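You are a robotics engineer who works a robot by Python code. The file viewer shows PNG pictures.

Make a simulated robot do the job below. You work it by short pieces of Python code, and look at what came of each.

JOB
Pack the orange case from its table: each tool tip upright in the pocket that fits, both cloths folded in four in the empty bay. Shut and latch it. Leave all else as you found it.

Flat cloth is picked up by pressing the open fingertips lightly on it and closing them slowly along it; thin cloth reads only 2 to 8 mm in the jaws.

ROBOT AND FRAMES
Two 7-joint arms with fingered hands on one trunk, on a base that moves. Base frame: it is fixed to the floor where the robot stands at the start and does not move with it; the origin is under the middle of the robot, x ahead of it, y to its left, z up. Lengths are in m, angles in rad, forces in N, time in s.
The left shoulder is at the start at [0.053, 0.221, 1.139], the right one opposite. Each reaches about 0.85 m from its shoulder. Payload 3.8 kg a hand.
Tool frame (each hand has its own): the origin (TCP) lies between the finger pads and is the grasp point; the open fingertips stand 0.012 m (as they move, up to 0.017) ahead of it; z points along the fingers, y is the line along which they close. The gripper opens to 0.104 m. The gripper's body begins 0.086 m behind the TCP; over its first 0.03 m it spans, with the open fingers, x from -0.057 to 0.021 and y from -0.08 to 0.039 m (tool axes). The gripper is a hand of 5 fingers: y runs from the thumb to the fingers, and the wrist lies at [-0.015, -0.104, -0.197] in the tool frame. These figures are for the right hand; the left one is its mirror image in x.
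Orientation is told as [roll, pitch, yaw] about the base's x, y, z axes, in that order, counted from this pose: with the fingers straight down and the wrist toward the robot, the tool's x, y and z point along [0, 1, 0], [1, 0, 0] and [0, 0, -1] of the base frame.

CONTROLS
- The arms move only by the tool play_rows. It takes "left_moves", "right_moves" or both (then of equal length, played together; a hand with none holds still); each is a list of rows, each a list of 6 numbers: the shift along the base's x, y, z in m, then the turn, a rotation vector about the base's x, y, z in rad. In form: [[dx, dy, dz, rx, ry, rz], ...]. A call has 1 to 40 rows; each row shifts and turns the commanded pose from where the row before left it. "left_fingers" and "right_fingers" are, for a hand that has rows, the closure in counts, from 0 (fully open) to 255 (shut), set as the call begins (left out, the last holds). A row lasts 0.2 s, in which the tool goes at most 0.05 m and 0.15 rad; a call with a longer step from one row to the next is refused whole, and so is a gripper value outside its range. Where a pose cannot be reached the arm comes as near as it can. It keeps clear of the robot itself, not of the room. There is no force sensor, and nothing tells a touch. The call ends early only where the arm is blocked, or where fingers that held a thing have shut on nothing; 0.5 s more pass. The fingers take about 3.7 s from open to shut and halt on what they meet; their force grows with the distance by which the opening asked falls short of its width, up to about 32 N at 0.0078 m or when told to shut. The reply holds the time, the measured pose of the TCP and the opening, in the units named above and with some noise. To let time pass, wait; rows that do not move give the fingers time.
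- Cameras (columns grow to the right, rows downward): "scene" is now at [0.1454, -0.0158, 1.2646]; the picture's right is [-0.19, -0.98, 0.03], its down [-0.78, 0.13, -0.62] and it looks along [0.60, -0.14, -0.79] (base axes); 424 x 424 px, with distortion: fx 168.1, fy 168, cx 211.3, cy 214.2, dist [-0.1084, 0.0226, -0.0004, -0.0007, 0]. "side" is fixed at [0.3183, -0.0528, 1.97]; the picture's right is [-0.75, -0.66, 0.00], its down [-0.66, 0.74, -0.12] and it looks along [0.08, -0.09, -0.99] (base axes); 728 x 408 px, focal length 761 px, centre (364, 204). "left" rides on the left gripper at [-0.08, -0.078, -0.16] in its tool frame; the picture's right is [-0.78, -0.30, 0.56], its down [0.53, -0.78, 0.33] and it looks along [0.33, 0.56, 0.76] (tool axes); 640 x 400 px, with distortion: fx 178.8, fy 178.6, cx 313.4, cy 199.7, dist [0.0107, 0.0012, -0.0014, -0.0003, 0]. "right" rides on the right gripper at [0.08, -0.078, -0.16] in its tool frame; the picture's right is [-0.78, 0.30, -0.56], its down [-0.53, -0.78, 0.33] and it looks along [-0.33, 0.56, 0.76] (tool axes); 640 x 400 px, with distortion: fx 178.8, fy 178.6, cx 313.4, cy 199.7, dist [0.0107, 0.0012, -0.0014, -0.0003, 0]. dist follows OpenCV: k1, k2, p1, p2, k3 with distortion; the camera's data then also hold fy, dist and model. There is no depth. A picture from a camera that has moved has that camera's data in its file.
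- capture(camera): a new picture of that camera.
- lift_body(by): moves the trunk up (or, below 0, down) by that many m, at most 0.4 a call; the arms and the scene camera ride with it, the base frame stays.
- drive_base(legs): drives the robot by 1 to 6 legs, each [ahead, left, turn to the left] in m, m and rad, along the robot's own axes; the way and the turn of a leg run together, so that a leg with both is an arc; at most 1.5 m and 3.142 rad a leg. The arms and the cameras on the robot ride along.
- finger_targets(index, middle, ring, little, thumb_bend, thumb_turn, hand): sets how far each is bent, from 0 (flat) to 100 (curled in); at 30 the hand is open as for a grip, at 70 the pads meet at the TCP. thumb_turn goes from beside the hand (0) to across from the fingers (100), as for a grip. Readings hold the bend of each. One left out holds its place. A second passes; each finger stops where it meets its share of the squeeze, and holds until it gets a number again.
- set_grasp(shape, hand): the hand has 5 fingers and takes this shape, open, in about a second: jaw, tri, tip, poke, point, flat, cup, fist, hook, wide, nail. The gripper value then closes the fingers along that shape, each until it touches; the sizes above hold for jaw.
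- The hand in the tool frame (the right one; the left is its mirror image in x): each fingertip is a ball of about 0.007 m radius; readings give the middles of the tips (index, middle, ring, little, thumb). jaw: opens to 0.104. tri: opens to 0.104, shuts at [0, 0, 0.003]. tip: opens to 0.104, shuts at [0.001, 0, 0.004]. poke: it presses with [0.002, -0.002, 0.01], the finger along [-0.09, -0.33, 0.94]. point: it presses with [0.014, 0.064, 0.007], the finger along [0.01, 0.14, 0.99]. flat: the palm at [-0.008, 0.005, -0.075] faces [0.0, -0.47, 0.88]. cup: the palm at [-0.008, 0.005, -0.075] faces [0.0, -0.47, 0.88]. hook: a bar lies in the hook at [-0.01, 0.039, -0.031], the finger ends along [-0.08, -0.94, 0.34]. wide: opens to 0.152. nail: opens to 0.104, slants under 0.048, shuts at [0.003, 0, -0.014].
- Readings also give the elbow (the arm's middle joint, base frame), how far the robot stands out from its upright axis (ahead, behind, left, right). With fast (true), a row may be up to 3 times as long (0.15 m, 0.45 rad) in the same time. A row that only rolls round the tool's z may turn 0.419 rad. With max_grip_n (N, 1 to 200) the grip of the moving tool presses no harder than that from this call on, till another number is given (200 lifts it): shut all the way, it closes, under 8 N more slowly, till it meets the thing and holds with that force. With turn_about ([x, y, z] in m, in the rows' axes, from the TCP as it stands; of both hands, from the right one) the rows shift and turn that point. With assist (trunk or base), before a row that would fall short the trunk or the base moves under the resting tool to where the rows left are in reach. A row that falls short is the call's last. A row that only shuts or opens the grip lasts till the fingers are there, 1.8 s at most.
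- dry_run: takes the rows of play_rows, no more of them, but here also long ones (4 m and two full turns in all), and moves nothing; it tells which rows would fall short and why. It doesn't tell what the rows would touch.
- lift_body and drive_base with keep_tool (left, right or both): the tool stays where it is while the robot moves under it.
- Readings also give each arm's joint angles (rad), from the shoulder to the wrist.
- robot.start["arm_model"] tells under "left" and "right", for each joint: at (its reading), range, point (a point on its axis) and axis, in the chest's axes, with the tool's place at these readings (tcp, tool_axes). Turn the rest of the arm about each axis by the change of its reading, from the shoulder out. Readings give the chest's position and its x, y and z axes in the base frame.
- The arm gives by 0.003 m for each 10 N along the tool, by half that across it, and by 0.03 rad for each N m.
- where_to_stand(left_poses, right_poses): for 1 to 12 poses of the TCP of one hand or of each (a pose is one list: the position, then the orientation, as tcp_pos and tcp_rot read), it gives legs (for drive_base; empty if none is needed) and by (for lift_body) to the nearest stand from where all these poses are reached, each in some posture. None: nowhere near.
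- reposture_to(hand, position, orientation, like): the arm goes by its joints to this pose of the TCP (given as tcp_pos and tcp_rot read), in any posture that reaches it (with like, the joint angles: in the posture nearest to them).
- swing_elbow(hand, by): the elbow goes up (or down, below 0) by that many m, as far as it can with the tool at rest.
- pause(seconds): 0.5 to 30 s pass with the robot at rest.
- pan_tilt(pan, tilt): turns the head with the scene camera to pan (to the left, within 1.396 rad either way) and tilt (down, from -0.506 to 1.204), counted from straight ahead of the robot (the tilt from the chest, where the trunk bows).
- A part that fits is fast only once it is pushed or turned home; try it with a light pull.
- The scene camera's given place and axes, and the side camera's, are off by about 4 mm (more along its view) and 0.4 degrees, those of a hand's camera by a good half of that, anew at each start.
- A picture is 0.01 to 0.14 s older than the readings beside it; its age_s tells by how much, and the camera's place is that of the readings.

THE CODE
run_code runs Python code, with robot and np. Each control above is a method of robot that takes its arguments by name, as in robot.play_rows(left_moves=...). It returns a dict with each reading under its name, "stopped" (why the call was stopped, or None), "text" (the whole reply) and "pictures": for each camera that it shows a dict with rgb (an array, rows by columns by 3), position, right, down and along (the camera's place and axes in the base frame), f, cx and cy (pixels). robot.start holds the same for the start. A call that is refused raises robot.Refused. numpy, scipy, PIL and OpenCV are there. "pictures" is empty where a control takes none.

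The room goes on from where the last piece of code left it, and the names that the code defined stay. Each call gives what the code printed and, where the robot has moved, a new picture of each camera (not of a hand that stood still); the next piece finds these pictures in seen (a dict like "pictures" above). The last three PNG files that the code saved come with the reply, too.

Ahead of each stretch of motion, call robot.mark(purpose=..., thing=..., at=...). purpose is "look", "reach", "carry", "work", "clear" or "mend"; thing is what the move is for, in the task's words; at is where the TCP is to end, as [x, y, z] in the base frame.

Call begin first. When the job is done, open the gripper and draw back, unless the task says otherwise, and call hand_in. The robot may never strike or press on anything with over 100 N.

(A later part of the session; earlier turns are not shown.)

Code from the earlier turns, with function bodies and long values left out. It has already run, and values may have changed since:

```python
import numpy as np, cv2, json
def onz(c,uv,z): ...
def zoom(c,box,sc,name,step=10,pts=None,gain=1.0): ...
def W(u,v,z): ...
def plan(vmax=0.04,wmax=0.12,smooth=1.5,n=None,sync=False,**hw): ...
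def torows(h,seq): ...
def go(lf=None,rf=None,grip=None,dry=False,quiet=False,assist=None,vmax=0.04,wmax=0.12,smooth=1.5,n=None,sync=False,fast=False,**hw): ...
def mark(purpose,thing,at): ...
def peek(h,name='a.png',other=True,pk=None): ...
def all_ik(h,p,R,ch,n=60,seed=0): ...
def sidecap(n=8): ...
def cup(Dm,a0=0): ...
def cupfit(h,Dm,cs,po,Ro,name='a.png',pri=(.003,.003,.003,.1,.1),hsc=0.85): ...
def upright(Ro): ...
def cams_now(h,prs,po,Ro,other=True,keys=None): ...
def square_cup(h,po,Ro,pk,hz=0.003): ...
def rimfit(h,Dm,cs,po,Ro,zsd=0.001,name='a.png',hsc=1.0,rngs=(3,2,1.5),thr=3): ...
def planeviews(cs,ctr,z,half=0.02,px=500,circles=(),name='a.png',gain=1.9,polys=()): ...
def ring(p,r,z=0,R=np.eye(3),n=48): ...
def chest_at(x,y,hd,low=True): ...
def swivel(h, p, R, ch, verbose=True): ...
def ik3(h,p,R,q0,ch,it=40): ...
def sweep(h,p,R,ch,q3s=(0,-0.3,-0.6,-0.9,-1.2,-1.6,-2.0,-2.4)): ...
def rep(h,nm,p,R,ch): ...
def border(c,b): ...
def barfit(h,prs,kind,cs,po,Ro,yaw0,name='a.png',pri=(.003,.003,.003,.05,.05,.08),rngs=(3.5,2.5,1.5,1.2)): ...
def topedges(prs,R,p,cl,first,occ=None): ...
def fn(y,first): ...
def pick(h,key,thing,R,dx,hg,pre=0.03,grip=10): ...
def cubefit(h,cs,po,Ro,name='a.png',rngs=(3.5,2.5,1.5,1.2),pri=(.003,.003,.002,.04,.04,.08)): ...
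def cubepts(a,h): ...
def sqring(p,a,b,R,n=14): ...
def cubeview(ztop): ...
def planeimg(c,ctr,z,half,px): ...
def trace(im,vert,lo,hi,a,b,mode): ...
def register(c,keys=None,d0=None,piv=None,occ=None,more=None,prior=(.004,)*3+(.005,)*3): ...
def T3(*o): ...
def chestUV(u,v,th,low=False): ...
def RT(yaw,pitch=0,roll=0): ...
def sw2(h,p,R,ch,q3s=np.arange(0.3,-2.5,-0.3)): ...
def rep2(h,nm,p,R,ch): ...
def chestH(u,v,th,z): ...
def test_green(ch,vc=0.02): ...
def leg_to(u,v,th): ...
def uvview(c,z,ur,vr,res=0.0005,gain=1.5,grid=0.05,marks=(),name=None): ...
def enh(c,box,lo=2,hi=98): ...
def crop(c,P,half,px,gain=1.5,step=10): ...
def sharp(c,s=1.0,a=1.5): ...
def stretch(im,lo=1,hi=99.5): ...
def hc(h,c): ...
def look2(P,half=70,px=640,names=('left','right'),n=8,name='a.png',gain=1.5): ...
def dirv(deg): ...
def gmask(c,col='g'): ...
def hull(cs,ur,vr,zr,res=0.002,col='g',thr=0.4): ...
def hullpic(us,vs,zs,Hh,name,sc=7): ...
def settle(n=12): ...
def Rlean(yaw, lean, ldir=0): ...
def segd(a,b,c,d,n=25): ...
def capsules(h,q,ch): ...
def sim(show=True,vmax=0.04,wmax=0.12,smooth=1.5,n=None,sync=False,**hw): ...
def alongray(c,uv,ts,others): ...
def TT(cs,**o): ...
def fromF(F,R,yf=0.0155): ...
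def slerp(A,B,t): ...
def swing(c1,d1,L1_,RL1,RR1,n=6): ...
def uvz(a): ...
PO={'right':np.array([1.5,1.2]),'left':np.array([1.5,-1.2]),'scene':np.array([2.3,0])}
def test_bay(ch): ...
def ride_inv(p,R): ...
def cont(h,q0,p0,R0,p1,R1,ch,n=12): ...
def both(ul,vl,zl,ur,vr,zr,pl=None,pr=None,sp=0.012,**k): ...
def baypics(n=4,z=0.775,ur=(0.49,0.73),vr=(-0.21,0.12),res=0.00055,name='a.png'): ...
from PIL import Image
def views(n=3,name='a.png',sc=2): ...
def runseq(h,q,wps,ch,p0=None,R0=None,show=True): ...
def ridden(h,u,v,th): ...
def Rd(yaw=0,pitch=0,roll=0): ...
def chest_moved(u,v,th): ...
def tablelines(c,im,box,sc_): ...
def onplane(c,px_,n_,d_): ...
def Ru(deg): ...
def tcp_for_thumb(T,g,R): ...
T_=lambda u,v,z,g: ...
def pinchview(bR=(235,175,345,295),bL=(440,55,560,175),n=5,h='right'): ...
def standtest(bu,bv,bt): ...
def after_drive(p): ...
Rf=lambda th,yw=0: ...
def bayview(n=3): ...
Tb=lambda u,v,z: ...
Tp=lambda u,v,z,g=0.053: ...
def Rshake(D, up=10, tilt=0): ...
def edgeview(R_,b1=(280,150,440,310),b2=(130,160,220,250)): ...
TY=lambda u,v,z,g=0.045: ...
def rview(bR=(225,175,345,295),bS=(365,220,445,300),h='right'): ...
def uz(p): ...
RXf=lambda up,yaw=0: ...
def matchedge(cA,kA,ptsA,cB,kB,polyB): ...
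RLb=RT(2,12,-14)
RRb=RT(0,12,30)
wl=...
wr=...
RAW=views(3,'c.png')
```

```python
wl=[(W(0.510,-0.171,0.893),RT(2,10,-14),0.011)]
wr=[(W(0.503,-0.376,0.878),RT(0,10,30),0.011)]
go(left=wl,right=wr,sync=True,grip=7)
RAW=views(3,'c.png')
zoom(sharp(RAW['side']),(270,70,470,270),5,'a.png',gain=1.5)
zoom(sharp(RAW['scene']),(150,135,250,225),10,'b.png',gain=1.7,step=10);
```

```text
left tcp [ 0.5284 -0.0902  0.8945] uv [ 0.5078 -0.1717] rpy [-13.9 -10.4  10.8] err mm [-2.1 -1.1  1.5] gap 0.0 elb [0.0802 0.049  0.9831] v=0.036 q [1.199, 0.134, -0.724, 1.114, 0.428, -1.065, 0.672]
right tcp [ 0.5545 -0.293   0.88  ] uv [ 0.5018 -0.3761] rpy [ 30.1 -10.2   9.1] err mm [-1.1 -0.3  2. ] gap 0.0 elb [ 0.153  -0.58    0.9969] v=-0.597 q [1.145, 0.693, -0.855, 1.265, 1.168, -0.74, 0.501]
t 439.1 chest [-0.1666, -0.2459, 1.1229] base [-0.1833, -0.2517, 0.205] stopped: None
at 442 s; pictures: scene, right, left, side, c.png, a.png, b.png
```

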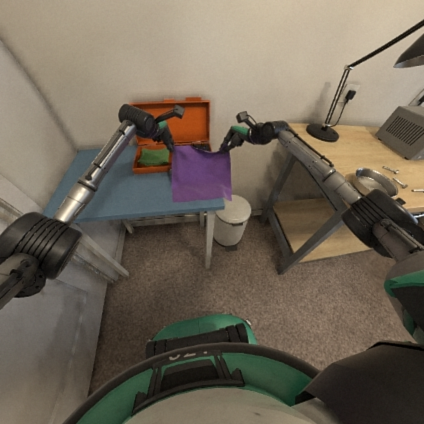

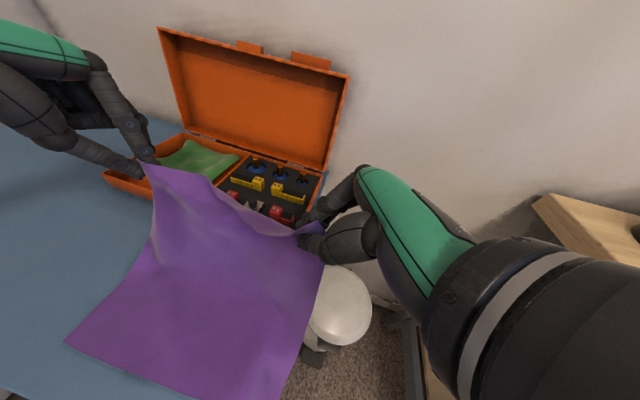

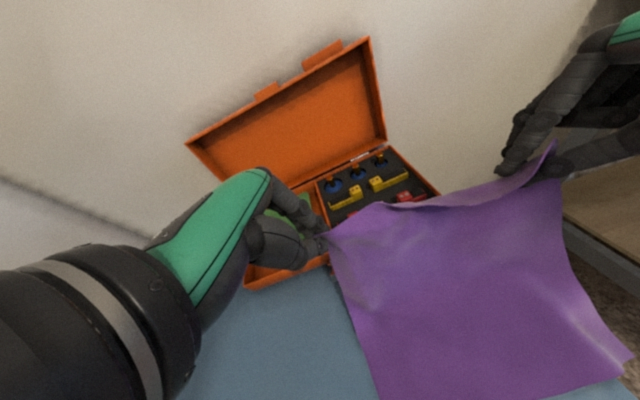

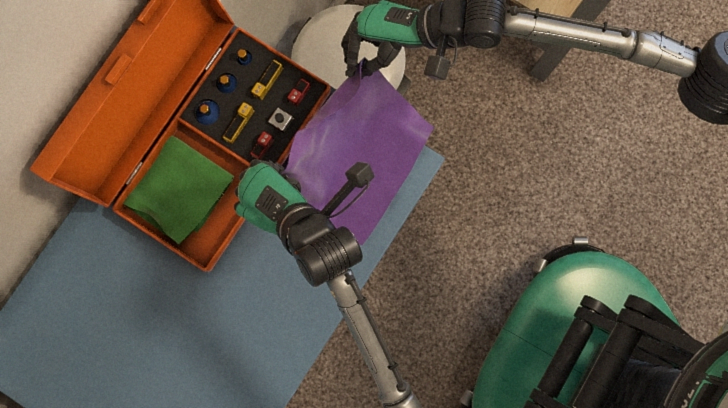

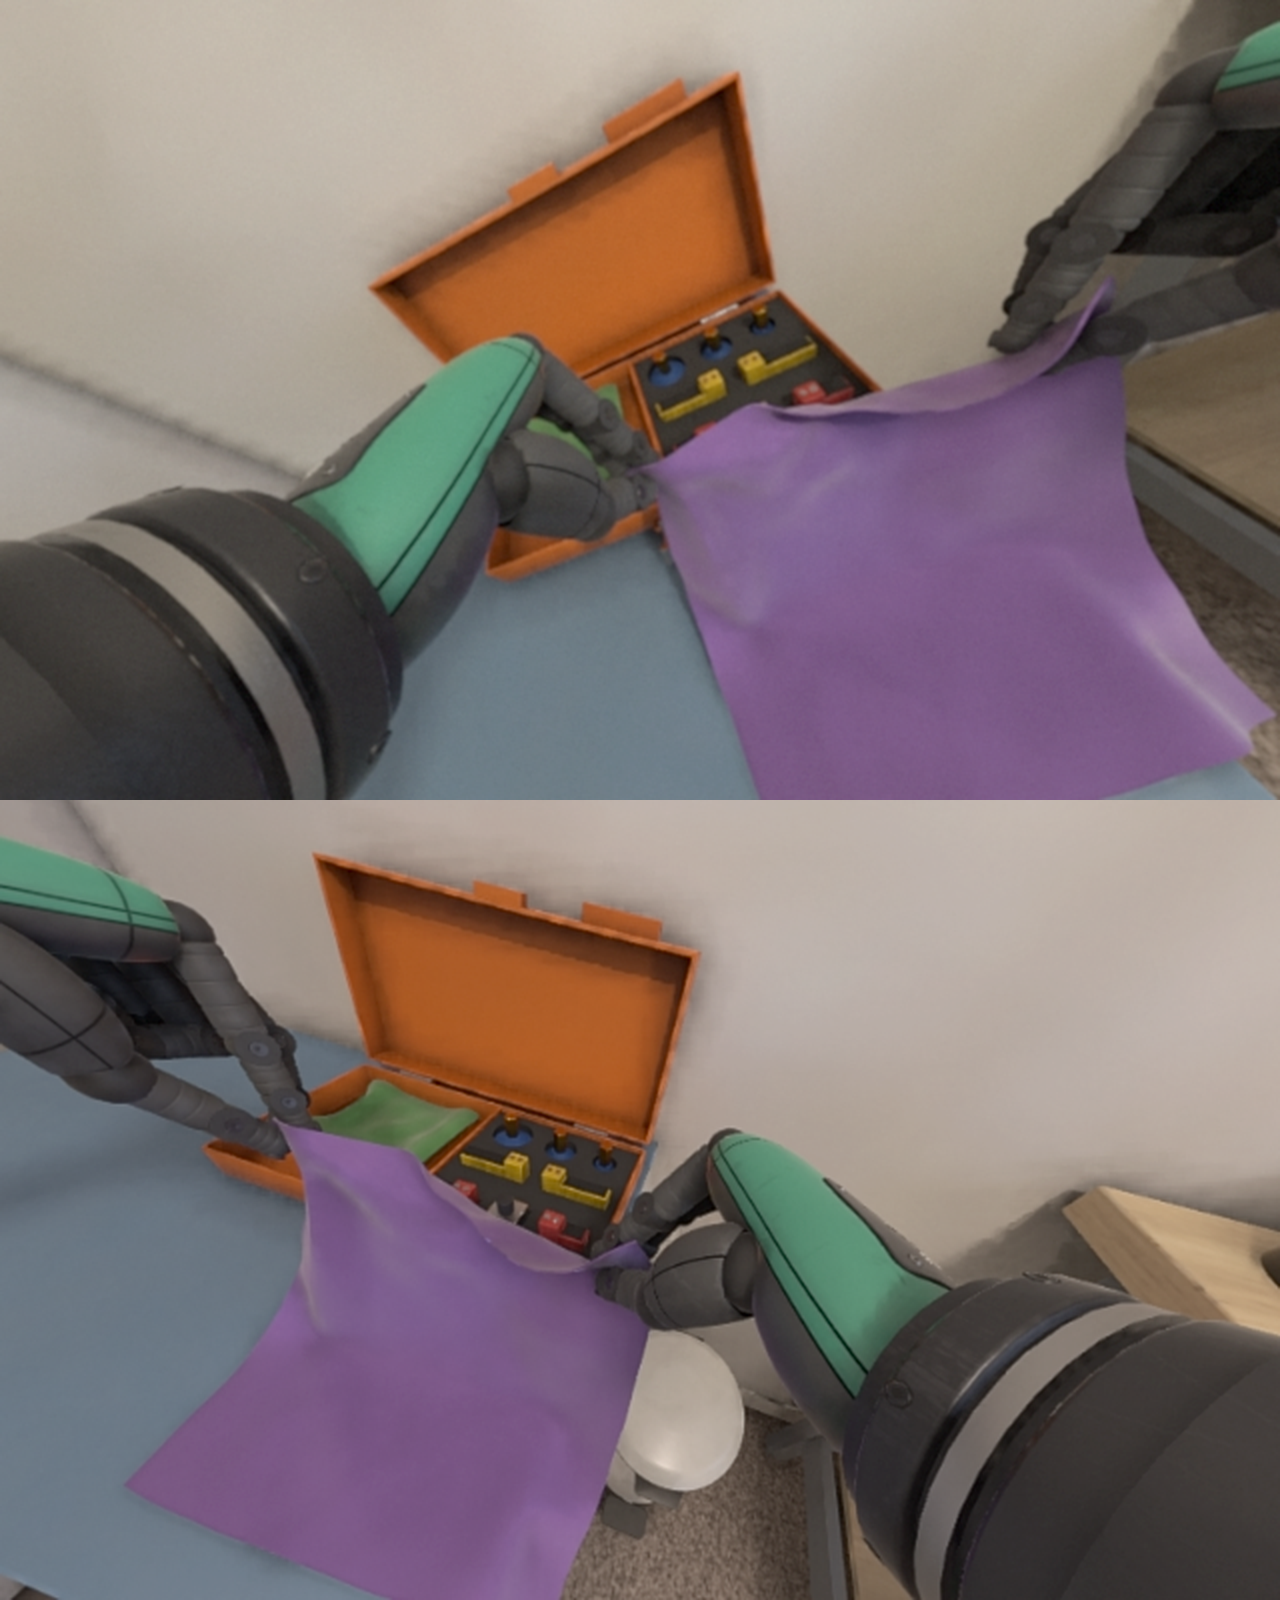

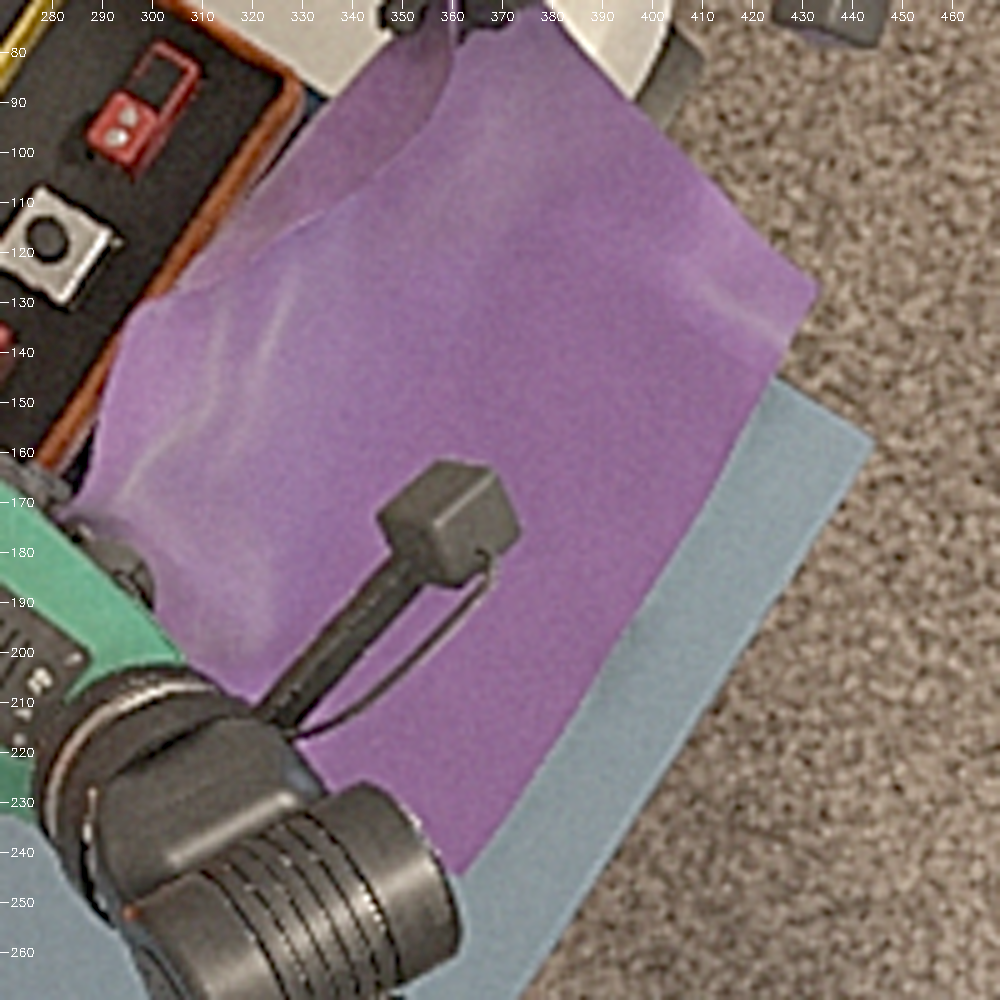

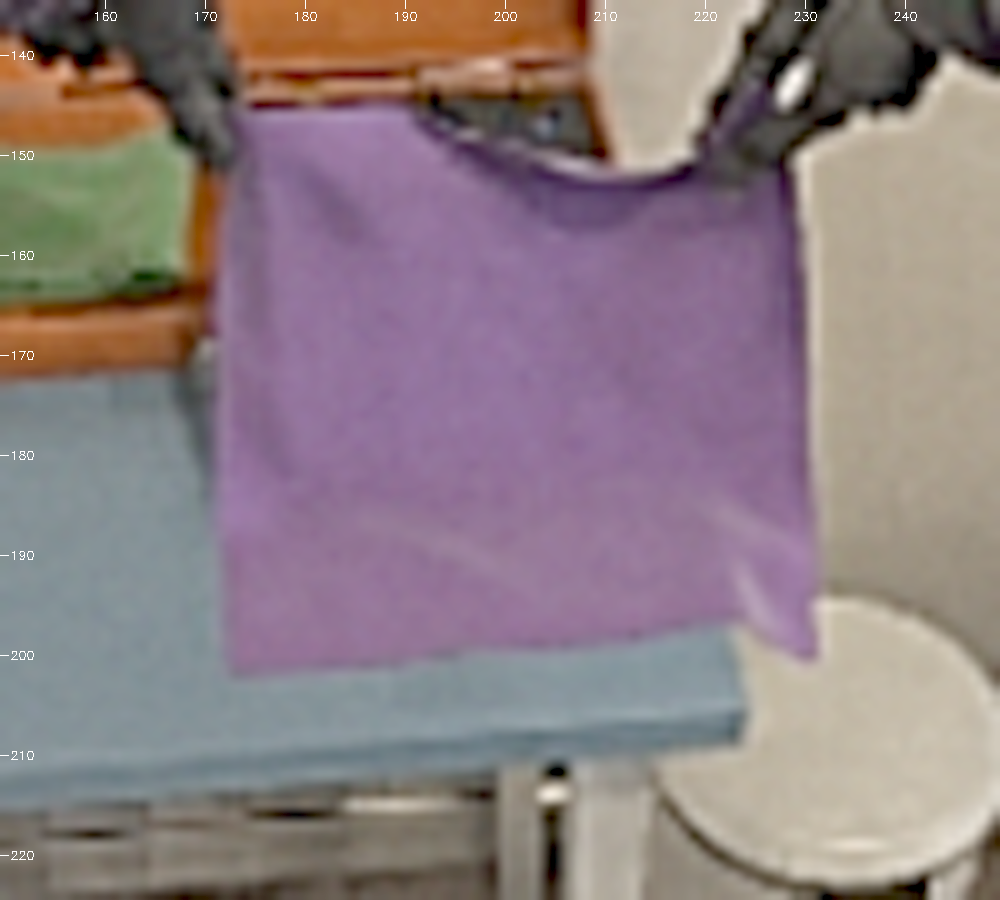

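```python
print('LL'); A_=TT(RAW,right=(63,342.5),scene=(172.6,202)); print(uz(onz(RAW['right'],np.array((63,342.5))+PO['right'],0.764).ravel()), uz(onz(RAW['scene'],np.array((172.6,202))+PO['scene'],0.764).ravel()))
print('LR'); B_=TT(RAW,left=(637,356),scene=(231,200.3),side=(433,127))
for px in[(363,244),(395,197),(424,145),(444,158)]: print(px,uz(onz(RAW['side'],px,0.764).ravel()))
for px in[(550/1,399),(590,389),(623,378)]: print(px,uz(onz(RAW['left'],np.array(px)+PO['left'],0.764).ravel()))
print('left edge'); 
for px in[(90,318),(120,288),(140,262)]: print(px,uz(onz(RAW['right'],np.array(px)+PO['right'],0.764).ravel()))
for px in[(380,399),(365,355),(350,318)]: print(px,uz(onz(RAW['left'],np.array(px)+PO['left'],0.764).ravel()))
print('top corners'); _=TT(RAW,left=(315,235),right=(138,159)); _=TT(RAW,left=(556,140),right=(319,221))
```

```text
LL
[ 0.3543 -0.1668] 0.764 [0.4, 0.1]
[ 0.354 -0.166  0.764] [ 0.354 -0.167  0.764]
LR
[ 0.363  -0.3937] 0.731 [3.5, 0.7, 0.3]
(363, 244) [ 0.355 -0.166  0.764]
(395, 197) [ 0.352 -0.257  0.764]
(424, 145) [ 0.359 -0.353  0.764]
(444, 158) [ 0.32  -0.353  0.764]
(550.0, 399) [ 0.353 -0.298  0.764]
(590, 389) [ 0.354 -0.327  0.764]
(623, 378) [ 0.357 -0.352  0.764]
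left edge
(90, 318) [ 0.377 -0.168  0.764]
(120, 288) [ 0.41  -0.167  0.764]
(140, 262) [ 0.443 -0.159  0.764]
(380, 399) [ 0.373 -0.16   0.764]
(365, 355) [ 0.409 -0.159  0.764]
(350, 318) [ 0.448 -0.154  0.764]
top corners
[ 0.5049 -0.173 ] 0.901 [2.3, 1.9]
[ 0.4981 -0.3825] 0.902 [3.9, 3.2]
at 442 s; pictures: none, as the robot has not moved
```

```python
wl=[(W(0.492,-0.171,0.868),RT(1,14,-14),0.014),(W(0.452,-0.171,0.862),RT(0,25,-14),0.016),(W(0.405,-0.171,0.842),RT(0,36,-14),0.016),(W(0.374,-0.171,0.812),RT(0,44,-14),0.012)]
wr=[(W(0.490,-0.378,0.854),RT(0,14,32),0.014),(W(0.456,-0.380,0.848),RT(0,25,35),0.016),(W(0.415,-0.382,0.830),RT(0,36,38),0.016),(W(0.387,-0.383,0.803),RT(0,45,40),0.012)]
o_=sim(left=wl,right=wr,sync=True)
r=robot.dry_run(**{h+'_moves':torows(h,s) for h,s in plan(sync=True,left=wl,right=wr).items()}); print([l for l in r['text'].split('\n') if 'fingertips' not in l])
if 'every row is in reach' in r['text']:
    mark('work','purple cloth',W(0.361,-0.171,0.795))
    go(left=wl,right=wr,sync=True,grip=7)
    RAW=views(3,'c.png')
    zoom(sharp(RAW['side']),(280,80,480,280),5,'a.png',gain=1.5)
    zoom(sharp(RAW['scene']),(150,150,250,230),10,'b.png',gain=1.7,step=10);
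```

```text
left N 14 err 0.0000 q [ 0.4   0.35 -0.69  1.79 -0.62 -0.58  1.21] elbow [-0.09  0.09] 0.85 wrist [ 0.17 -0.11] 0.87
right N 14 err 0.0000 q [ 0.52  0.95 -0.81  1.6   0.93  0.3   0.49] elbow [-0.06 -0.66] 0.95 wrist [ 0.21 -0.52] 0.83
arm-arm (0.119, 0, 'cam', 'cam') left max v 0.179 lowest over table (0.824, 13, 'left', 'palm')
['every row is in reach']
left tcp [ 0.3943 -0.1113  0.8129] uv [ 0.372  -0.1716] rpy [-14.2 -44.    9. ] err mm [-1.8 -0.9  0.9] gap 0.0 elb [-0.106   0.078   0.8481] v=0.094 q [0.401, 0.358, -0.696, 1.805, -0.616, -0.585, 1.21]
right tcp [ 0.4405 -0.3185  0.8046] uv [ 0.3853 -0.3835] rpy [ 39.9 -45.    9.2] err mm [-1.6 -0.8  1.6] gap 0.0 elb [ 0.0359 -0.6591  0.9429] v=-0.657 q [0.487, 0.942, -0.768, 1.618, 0.88, 0.284, 0.517]
t 448.8 chest [-0.1666, -0.2459, 1.1229] base [-0.1833, -0.2517, 0.205] stopped: None
at 452 s; pictures: scene, right, left, side, c.png, a.png, b.png
```

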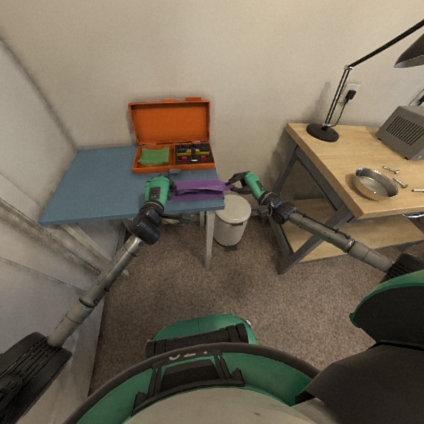

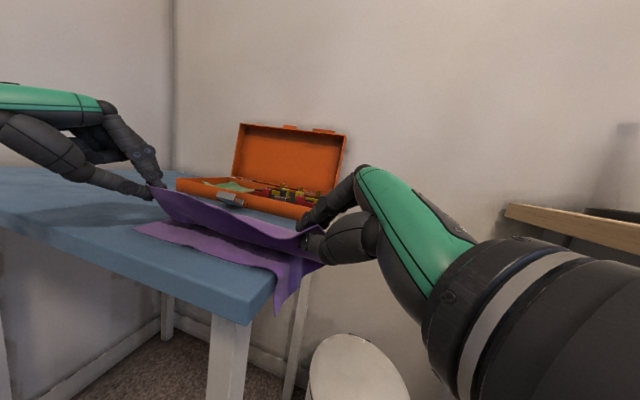

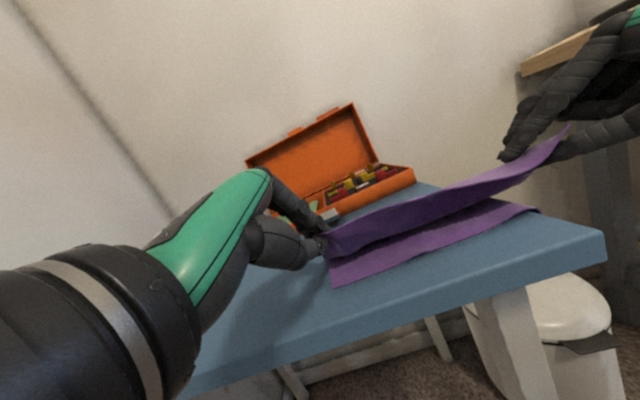

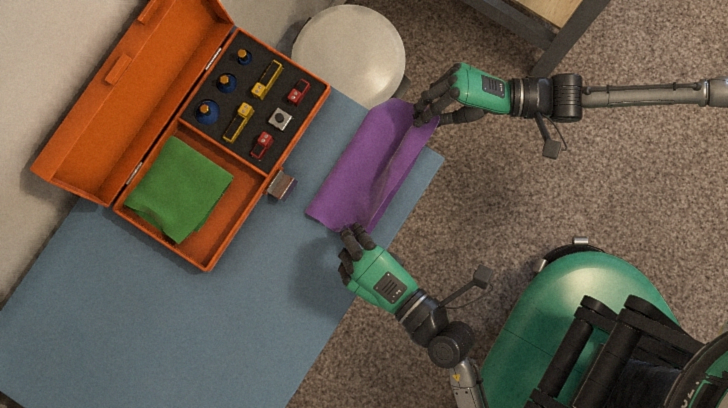

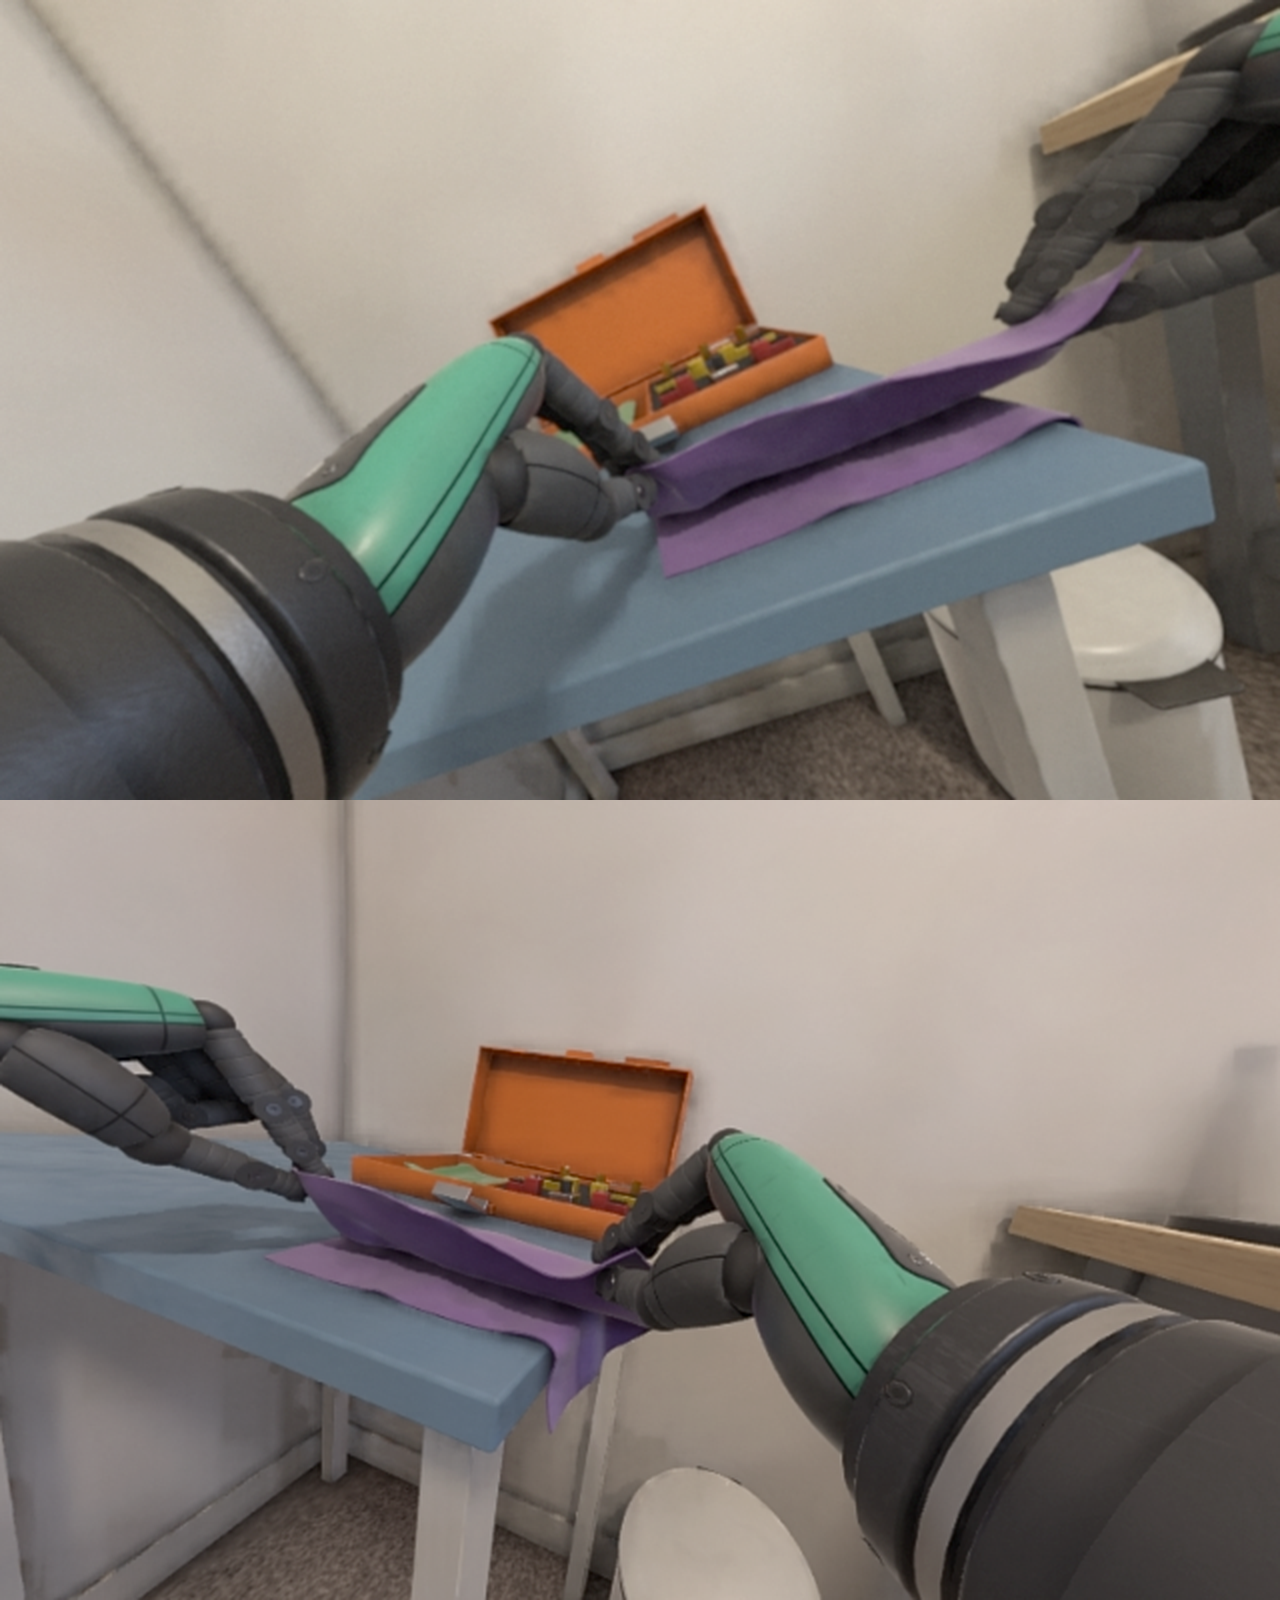

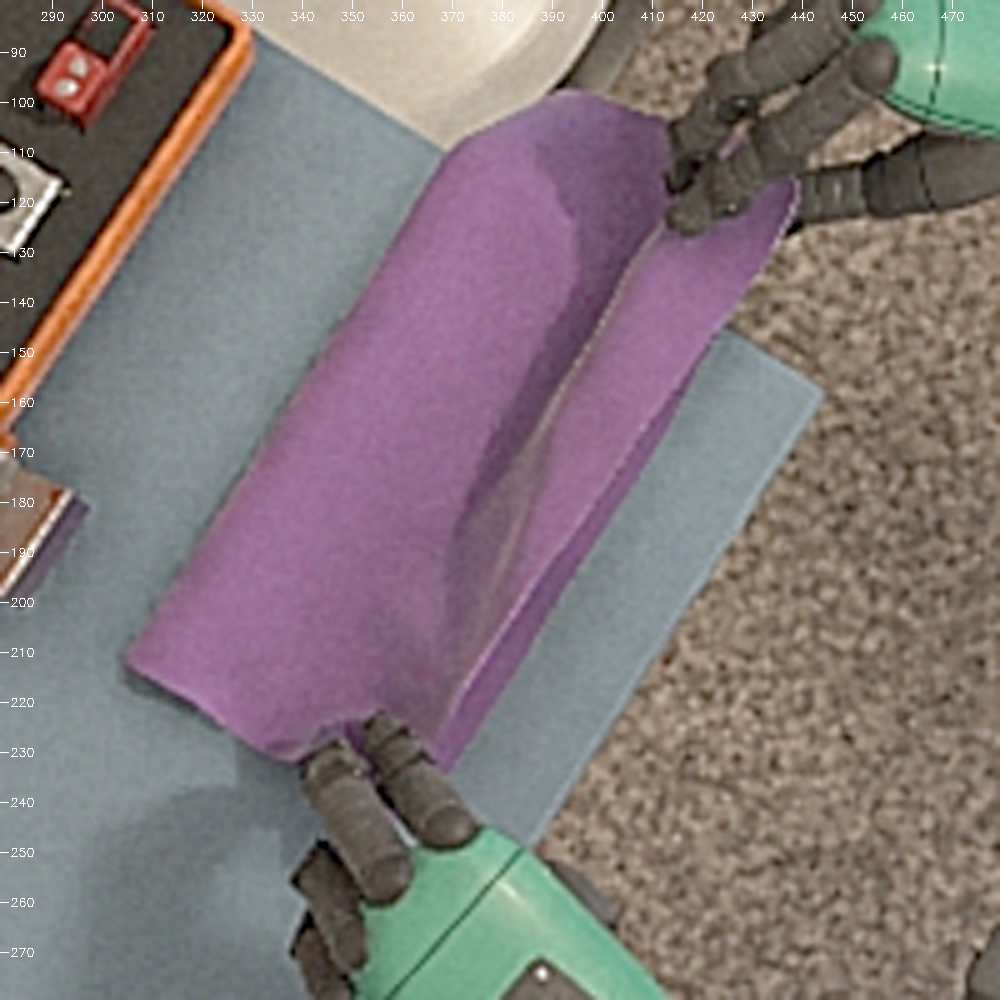

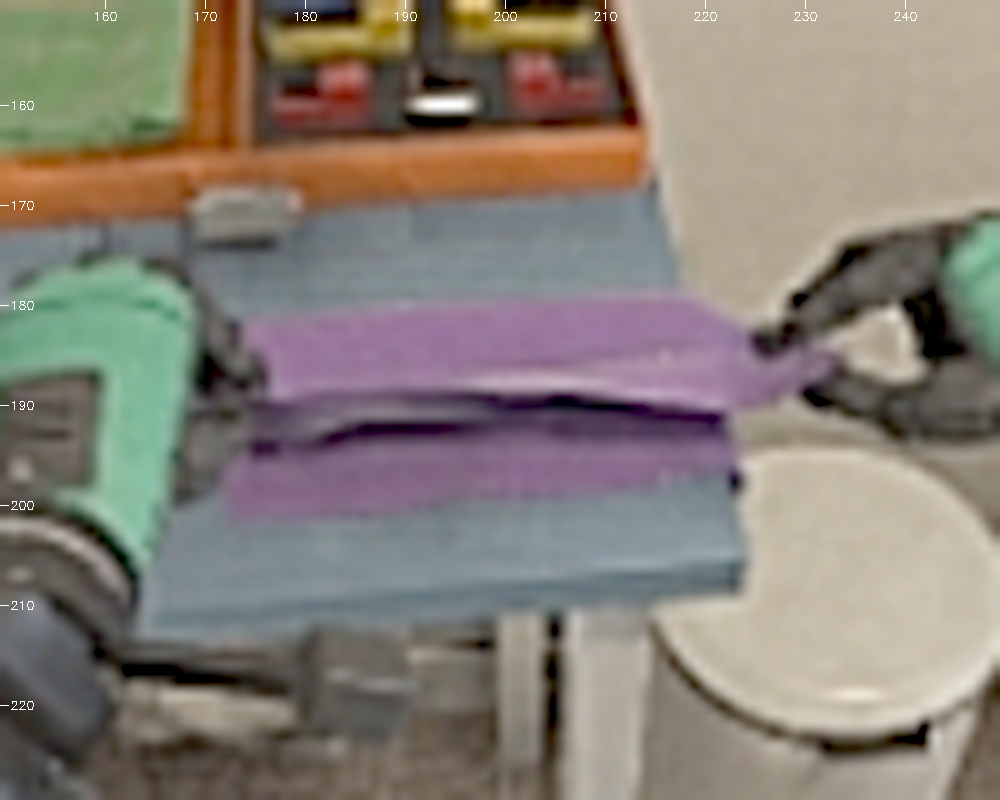

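```python
for px in[(305,212),(325,180),(348,144),(368,111)]: print('fold',px,uz(onz(RAW['side'],px,0.768).ravel()))
for px in[(370,233),(395,196),(418,153)]: print('hem',px,uz(onz(RAW['side'],px,0.764).ravel()))
print('LL',uz(onz(RAW['left'],np.array((333,288))+PO['left'],0.764).ravel())); _=TT(RAW,left=(333,288),right=(133,229))
print('top edge'); matchedge(RAW['left'],'left',[(345,225),(380,208),(440,191),(490,181),(530,170)],RAW['right'],'right',[(152,187),(170,190),(190,199),(230,213),(262,231),(280,238),(296,234)])
_=TT(RAW,left=(570,123),right=(320,225))
print('LR',end=' ');_=TT(RAW,right=(276,316),scene=(223.5,197.5))
```

```text
fold (305, 212) [ 0.46  -0.158  0.768]
fold (325, 180) [ 0.461 -0.219  0.768]
fold (348, 144) [ 0.462 -0.288  0.768]
fold (368, 111) [ 0.464 -0.351  0.768]
hem (370, 233) [ 0.355 -0.187  0.764]
hem (395, 196) [ 0.353 -0.258  0.764]
hem (418, 153) [ 0.36  -0.337  0.764]
LL [ 0.345 -0.167  0.764]
[ 0.3588 -0.164 ] 0.758 [3.5, 2.5]
top edge
(345, 225) [241. 219.] [ 0.528 -0.199  0.74 ] 0.0
(380, 208) [234. 215.] [ 0.431 -0.255  0.783] 0.0
(440, 191) [262. 231.] [ 0.403 -0.318  0.783] 0.0
(490, 181) [278. 237.] [ 0.379 -0.35   0.788] 3.7
(530, 170) [278. 237.] [ 0.354 -0.361  0.798] 5.9
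[ 0.3577 -0.3978] 0.819 [5.7, 5.5]
LR [ 0.3749 -0.3687] 0.72 [13.3, 3.3]
at 452 s; pictures: none, as the robot has not moved
```

```python
wl=[(W(0.425,-0.171,0.848),RT(0,32,-14),0.018),(W(0.480,-0.171,0.862),RT(0,20,-14),0.018),(W(0.503,-0.171,0.854),RT(0,16,-14),0.012)]
wr=[(W(0.432,-0.381,0.836),RT(0,32,37),0.018),(W(0.480,-0.379,0.848),RT(0,20,34),0.018),(W(0.503,-0.379,0.840),RT(0,16,33),0.012)]
o_=sim(left=wl,right=wr,sync=True)
mark('mend','purple cloth',wl[-1][0])
go(left=wl,right=wr,sync=True,grip=7)
RAW=views(3,'c.png')
zoom(sharp(RAW['side']),(270,70,470,270),5,'a.png',gain=1.5)
zoom(sharp(RAW['scene']),(150,140,250,220),10,'b.png',gain=1.7,step=10);
```

```text
left N 11 err 0.0000 q [ 1.1   0.2  -0.79  1.19  0.37 -0.9   0.72] elbow [0.07 0.05] 0.96 wrist [ 0.35 -0.11] 1.01
right N 11 err 0.0000 q [ 1.12  0.74 -1.01  1.23  1.32 -0.45  0.41] elbow [ 0.05 -0.61] 0.99 wrist [ 0.36 -0.5 ] 0.96
arm-arm (0.134, 10, 'cam', 'cam') left max v 0.179 lowest over table (0.828, 0, 'left', 'palm')
left tcp [ 0.5219 -0.0908  0.8553] uv [ 0.5013 -0.1713] rpy [-14.2 -16.2   9.1] err mm [-1.7 -0.6  1.3] gap 0.0 elb [0.0572 0.0629 0.9531] v=0.053 q [1.08, 0.199, -0.771, 1.204, 0.356, -0.904, 0.719]
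right tcp [ 0.5554 -0.2955  0.842 ] uv [ 0.5023 -0.3787] rpy [ 32.8 -16.    8.9] err mm [-0.7  0.1  2. ] gap 0.0 elb [ 0.1409 -0.5902  0.9861] v=-0.605 q [1.082, 0.73, -0.939, 1.25, 1.265, -0.49, 0.414]
t 454.8 chest [-0.1665, -0.2458, 1.123] base [-0.1833, -0.2517, 0.205] stopped: None
at 458 s; pictures: scene, right, left, side, c.png, a.png, b.png
```

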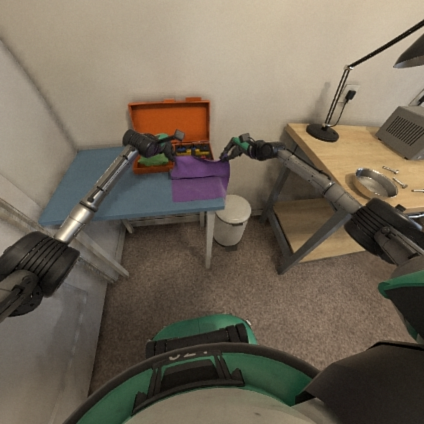

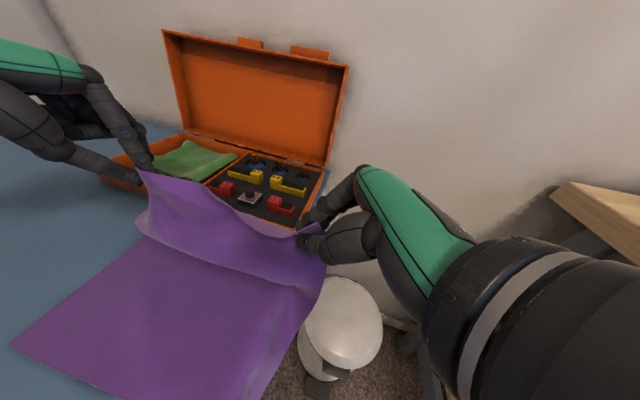

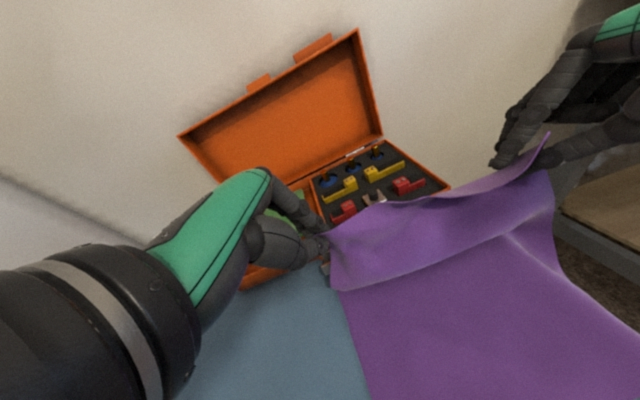

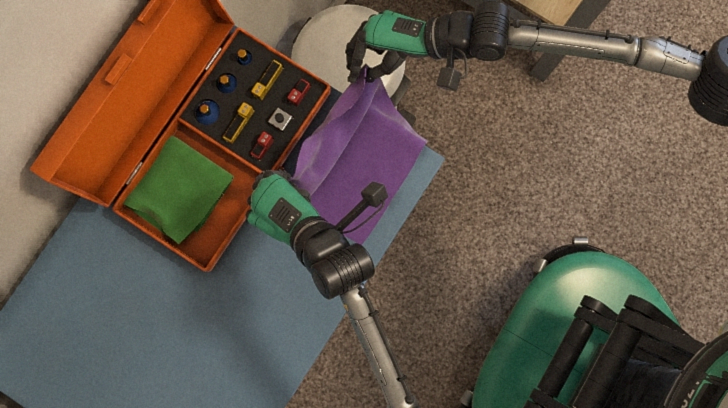

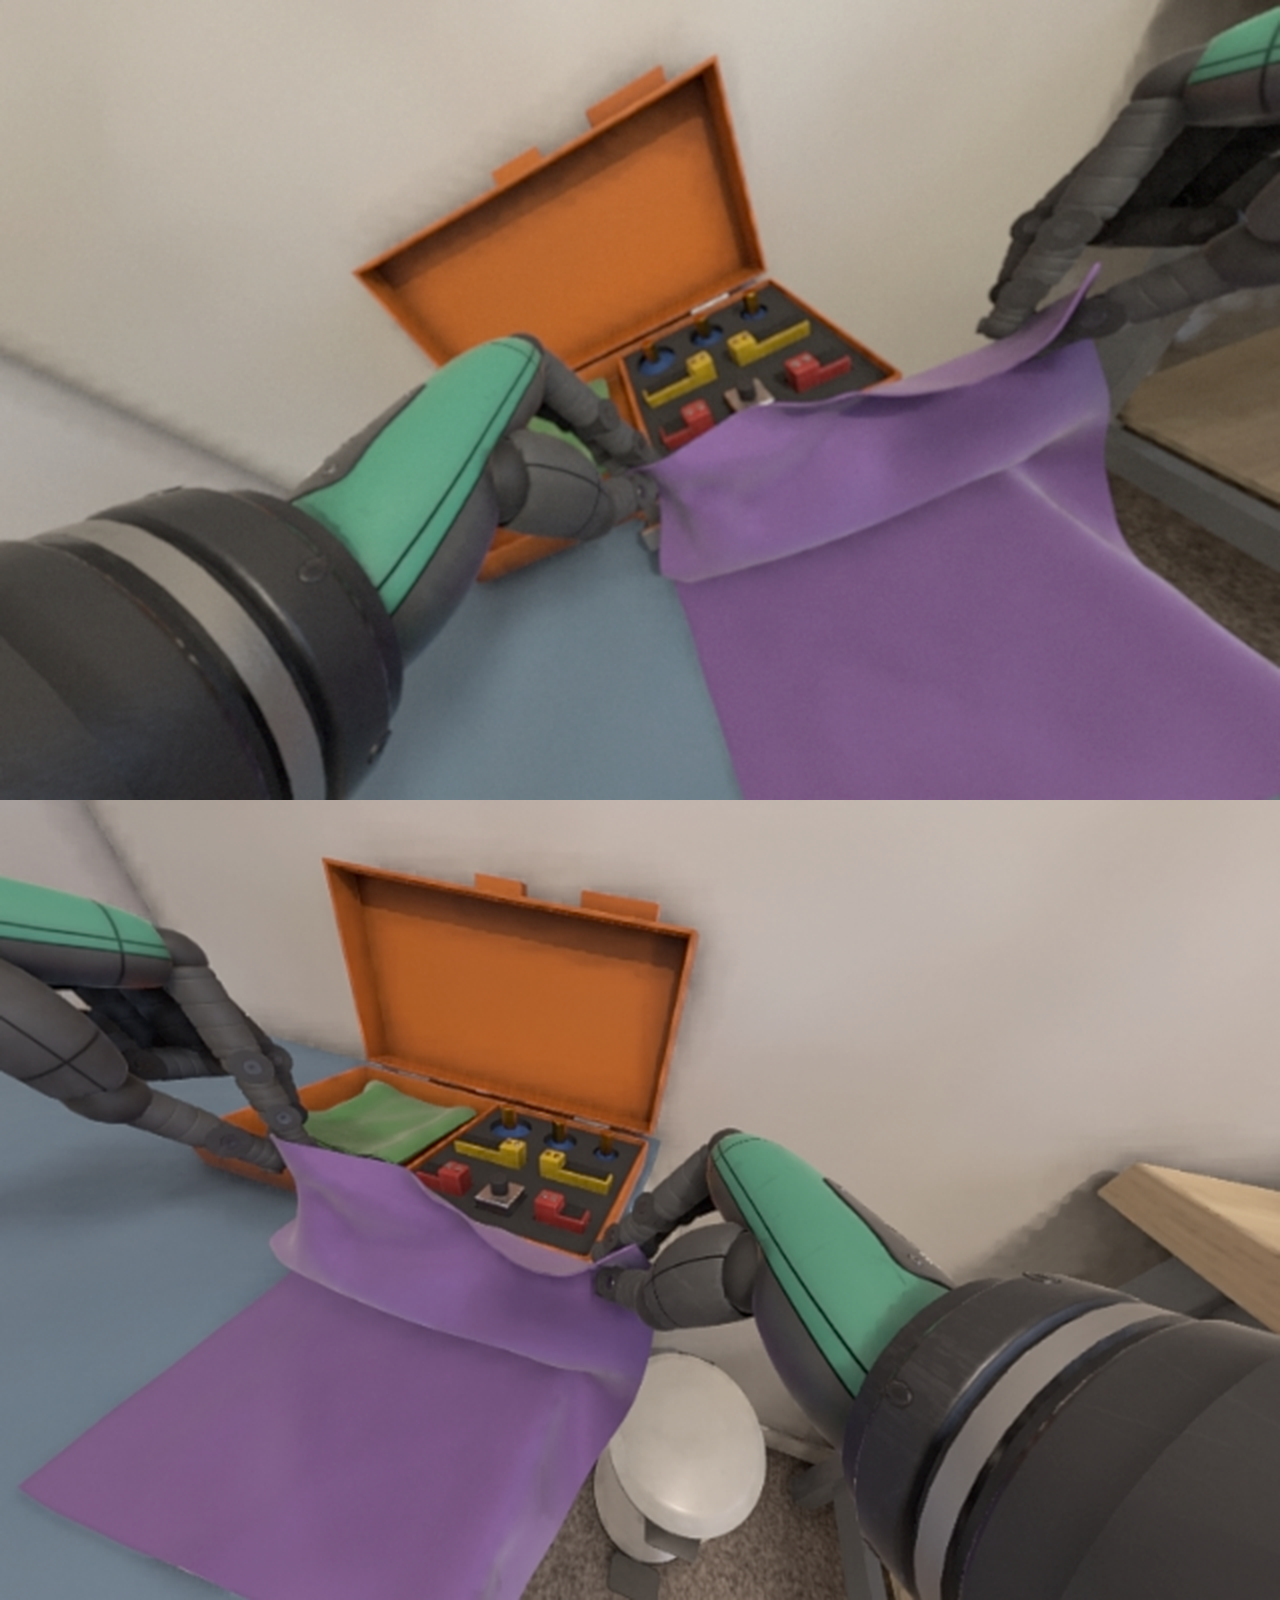

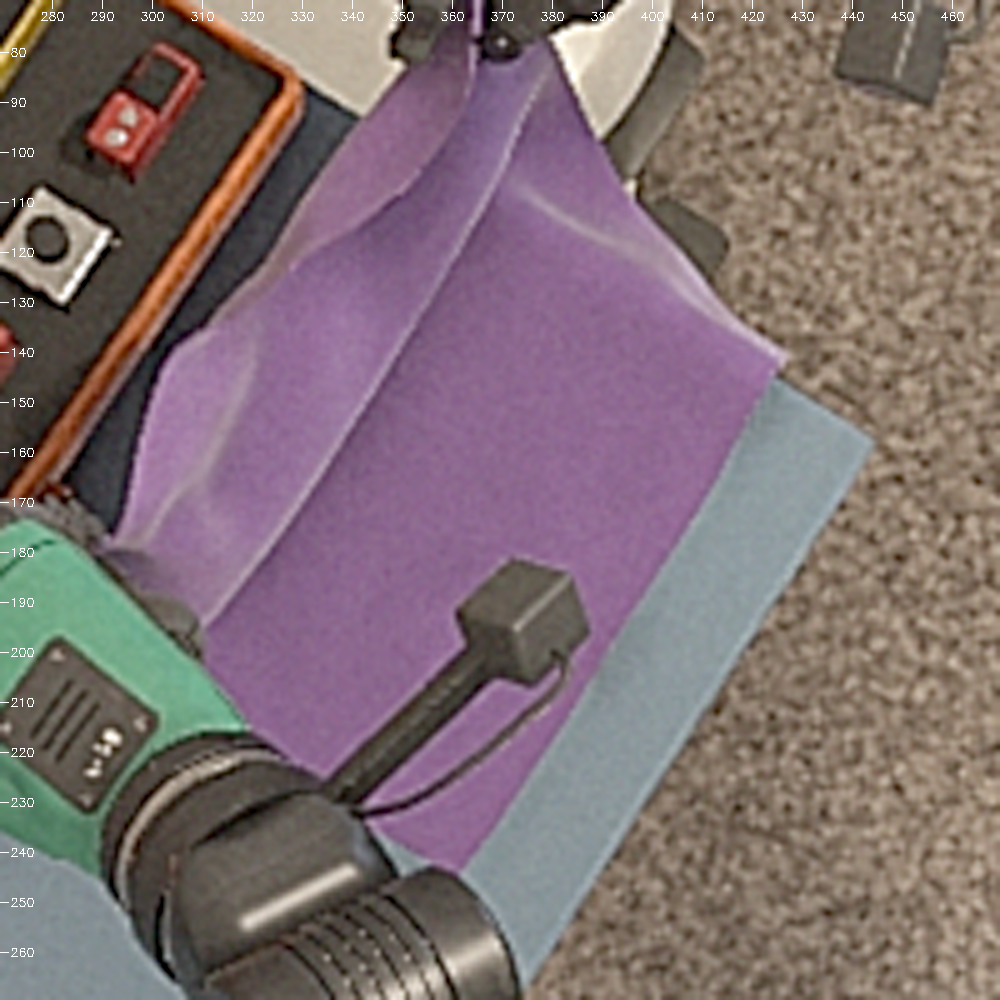

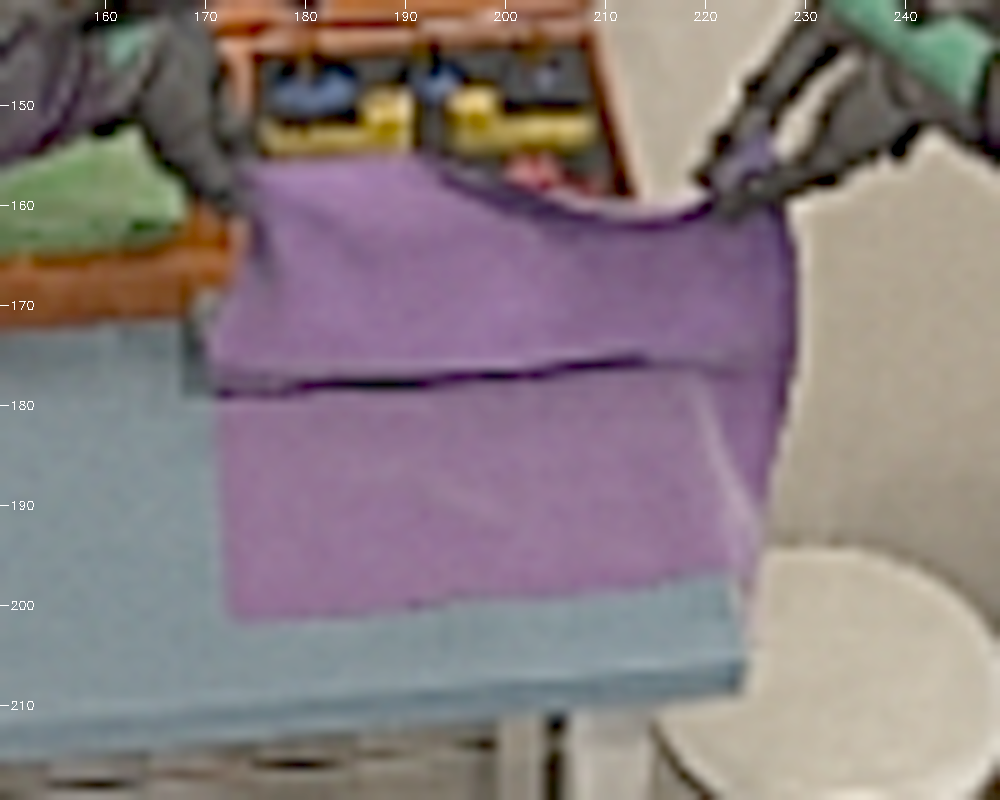

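```python
print('bulge L-side'); matchedge(RAW['left'],'left',[(342,291),(380,279),(420,265),(460,251),(505,233),(548,208)],RAW['side'],'side',[(305,203),(311,195),(325,175),(340,152),(355,127),(370,103),(380,80)])
print('bulge R-side'); matchedge(RAW['right'],'right',[(137,222),(150,236),(200,259),(250,276),(285,285),(320,291)],RAW['side'],'side',[(295,218),(311,195),(325,175),(340,152),(355,127),(370,103),(380,80)])
print('vanish left edge',uz(onz(RAW['right'],np.array((146,236))+PO['right'],0.764).ravel()))
for px in[(172,179),(190,178),(205,176.5),(218,175.5)]: print(uz(onz(RAW['scene'],np.array(px)+PO['scene'],0.764).ravel()))
a1=zoom(sharp(RAW['left']),(310,170,580,330),5,'b.png',gain=1.6)
a2=zoom(sharp(RAW['right']),(90,150,360,320),5,'b.png',gain=1.6)
Image.fromarray(np.vstack([a1,a2])).save('b.png')
```

```text
bulge L-side
(342, 291) [305. 203.] [ 0.464 -0.168  0.791] 0.7
(380, 279) [321. 181.] [ 0.464 -0.212  0.781] 0.1
(420, 265) [337. 157.] [ 0.465 -0.259  0.774] 0.3
(460, 251) [351. 133.] [ 0.468 -0.307  0.763] 0.3
(505, 233) [368. 106.] [ 0.47  -0.359  0.758] 0.2
(548, 208) [380.  80.] [ 0.476 -0.405  0.765] 0.5
bulge R-side
(137, 222) [320. 183.] [ 0.458 -0.205  0.829] 0.0
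(150, 236) [316. 187.] [ 0.462 -0.199  0.797] 0.1
(200, 259) [336. 158.] [ 0.464 -0.258  0.777] 0.0
(250, 276) [357. 124.] [ 0.467 -0.323  0.772] 0.0
(285, 285) [371. 100.] [ 0.469 -0.367  0.777] 0.1
(320, 291) [380.  80.] [ 0.477 -0.406  0.77 ] 2.1
vanish left edge [ 0.475 -0.16   0.764]
[ 0.483 -0.166  0.764]
[ 0.48  -0.241  0.764]
[ 0.483 -0.306  0.764]
[ 0.483 -0.362  0.764]
at 458 s; pictures: b.png
```

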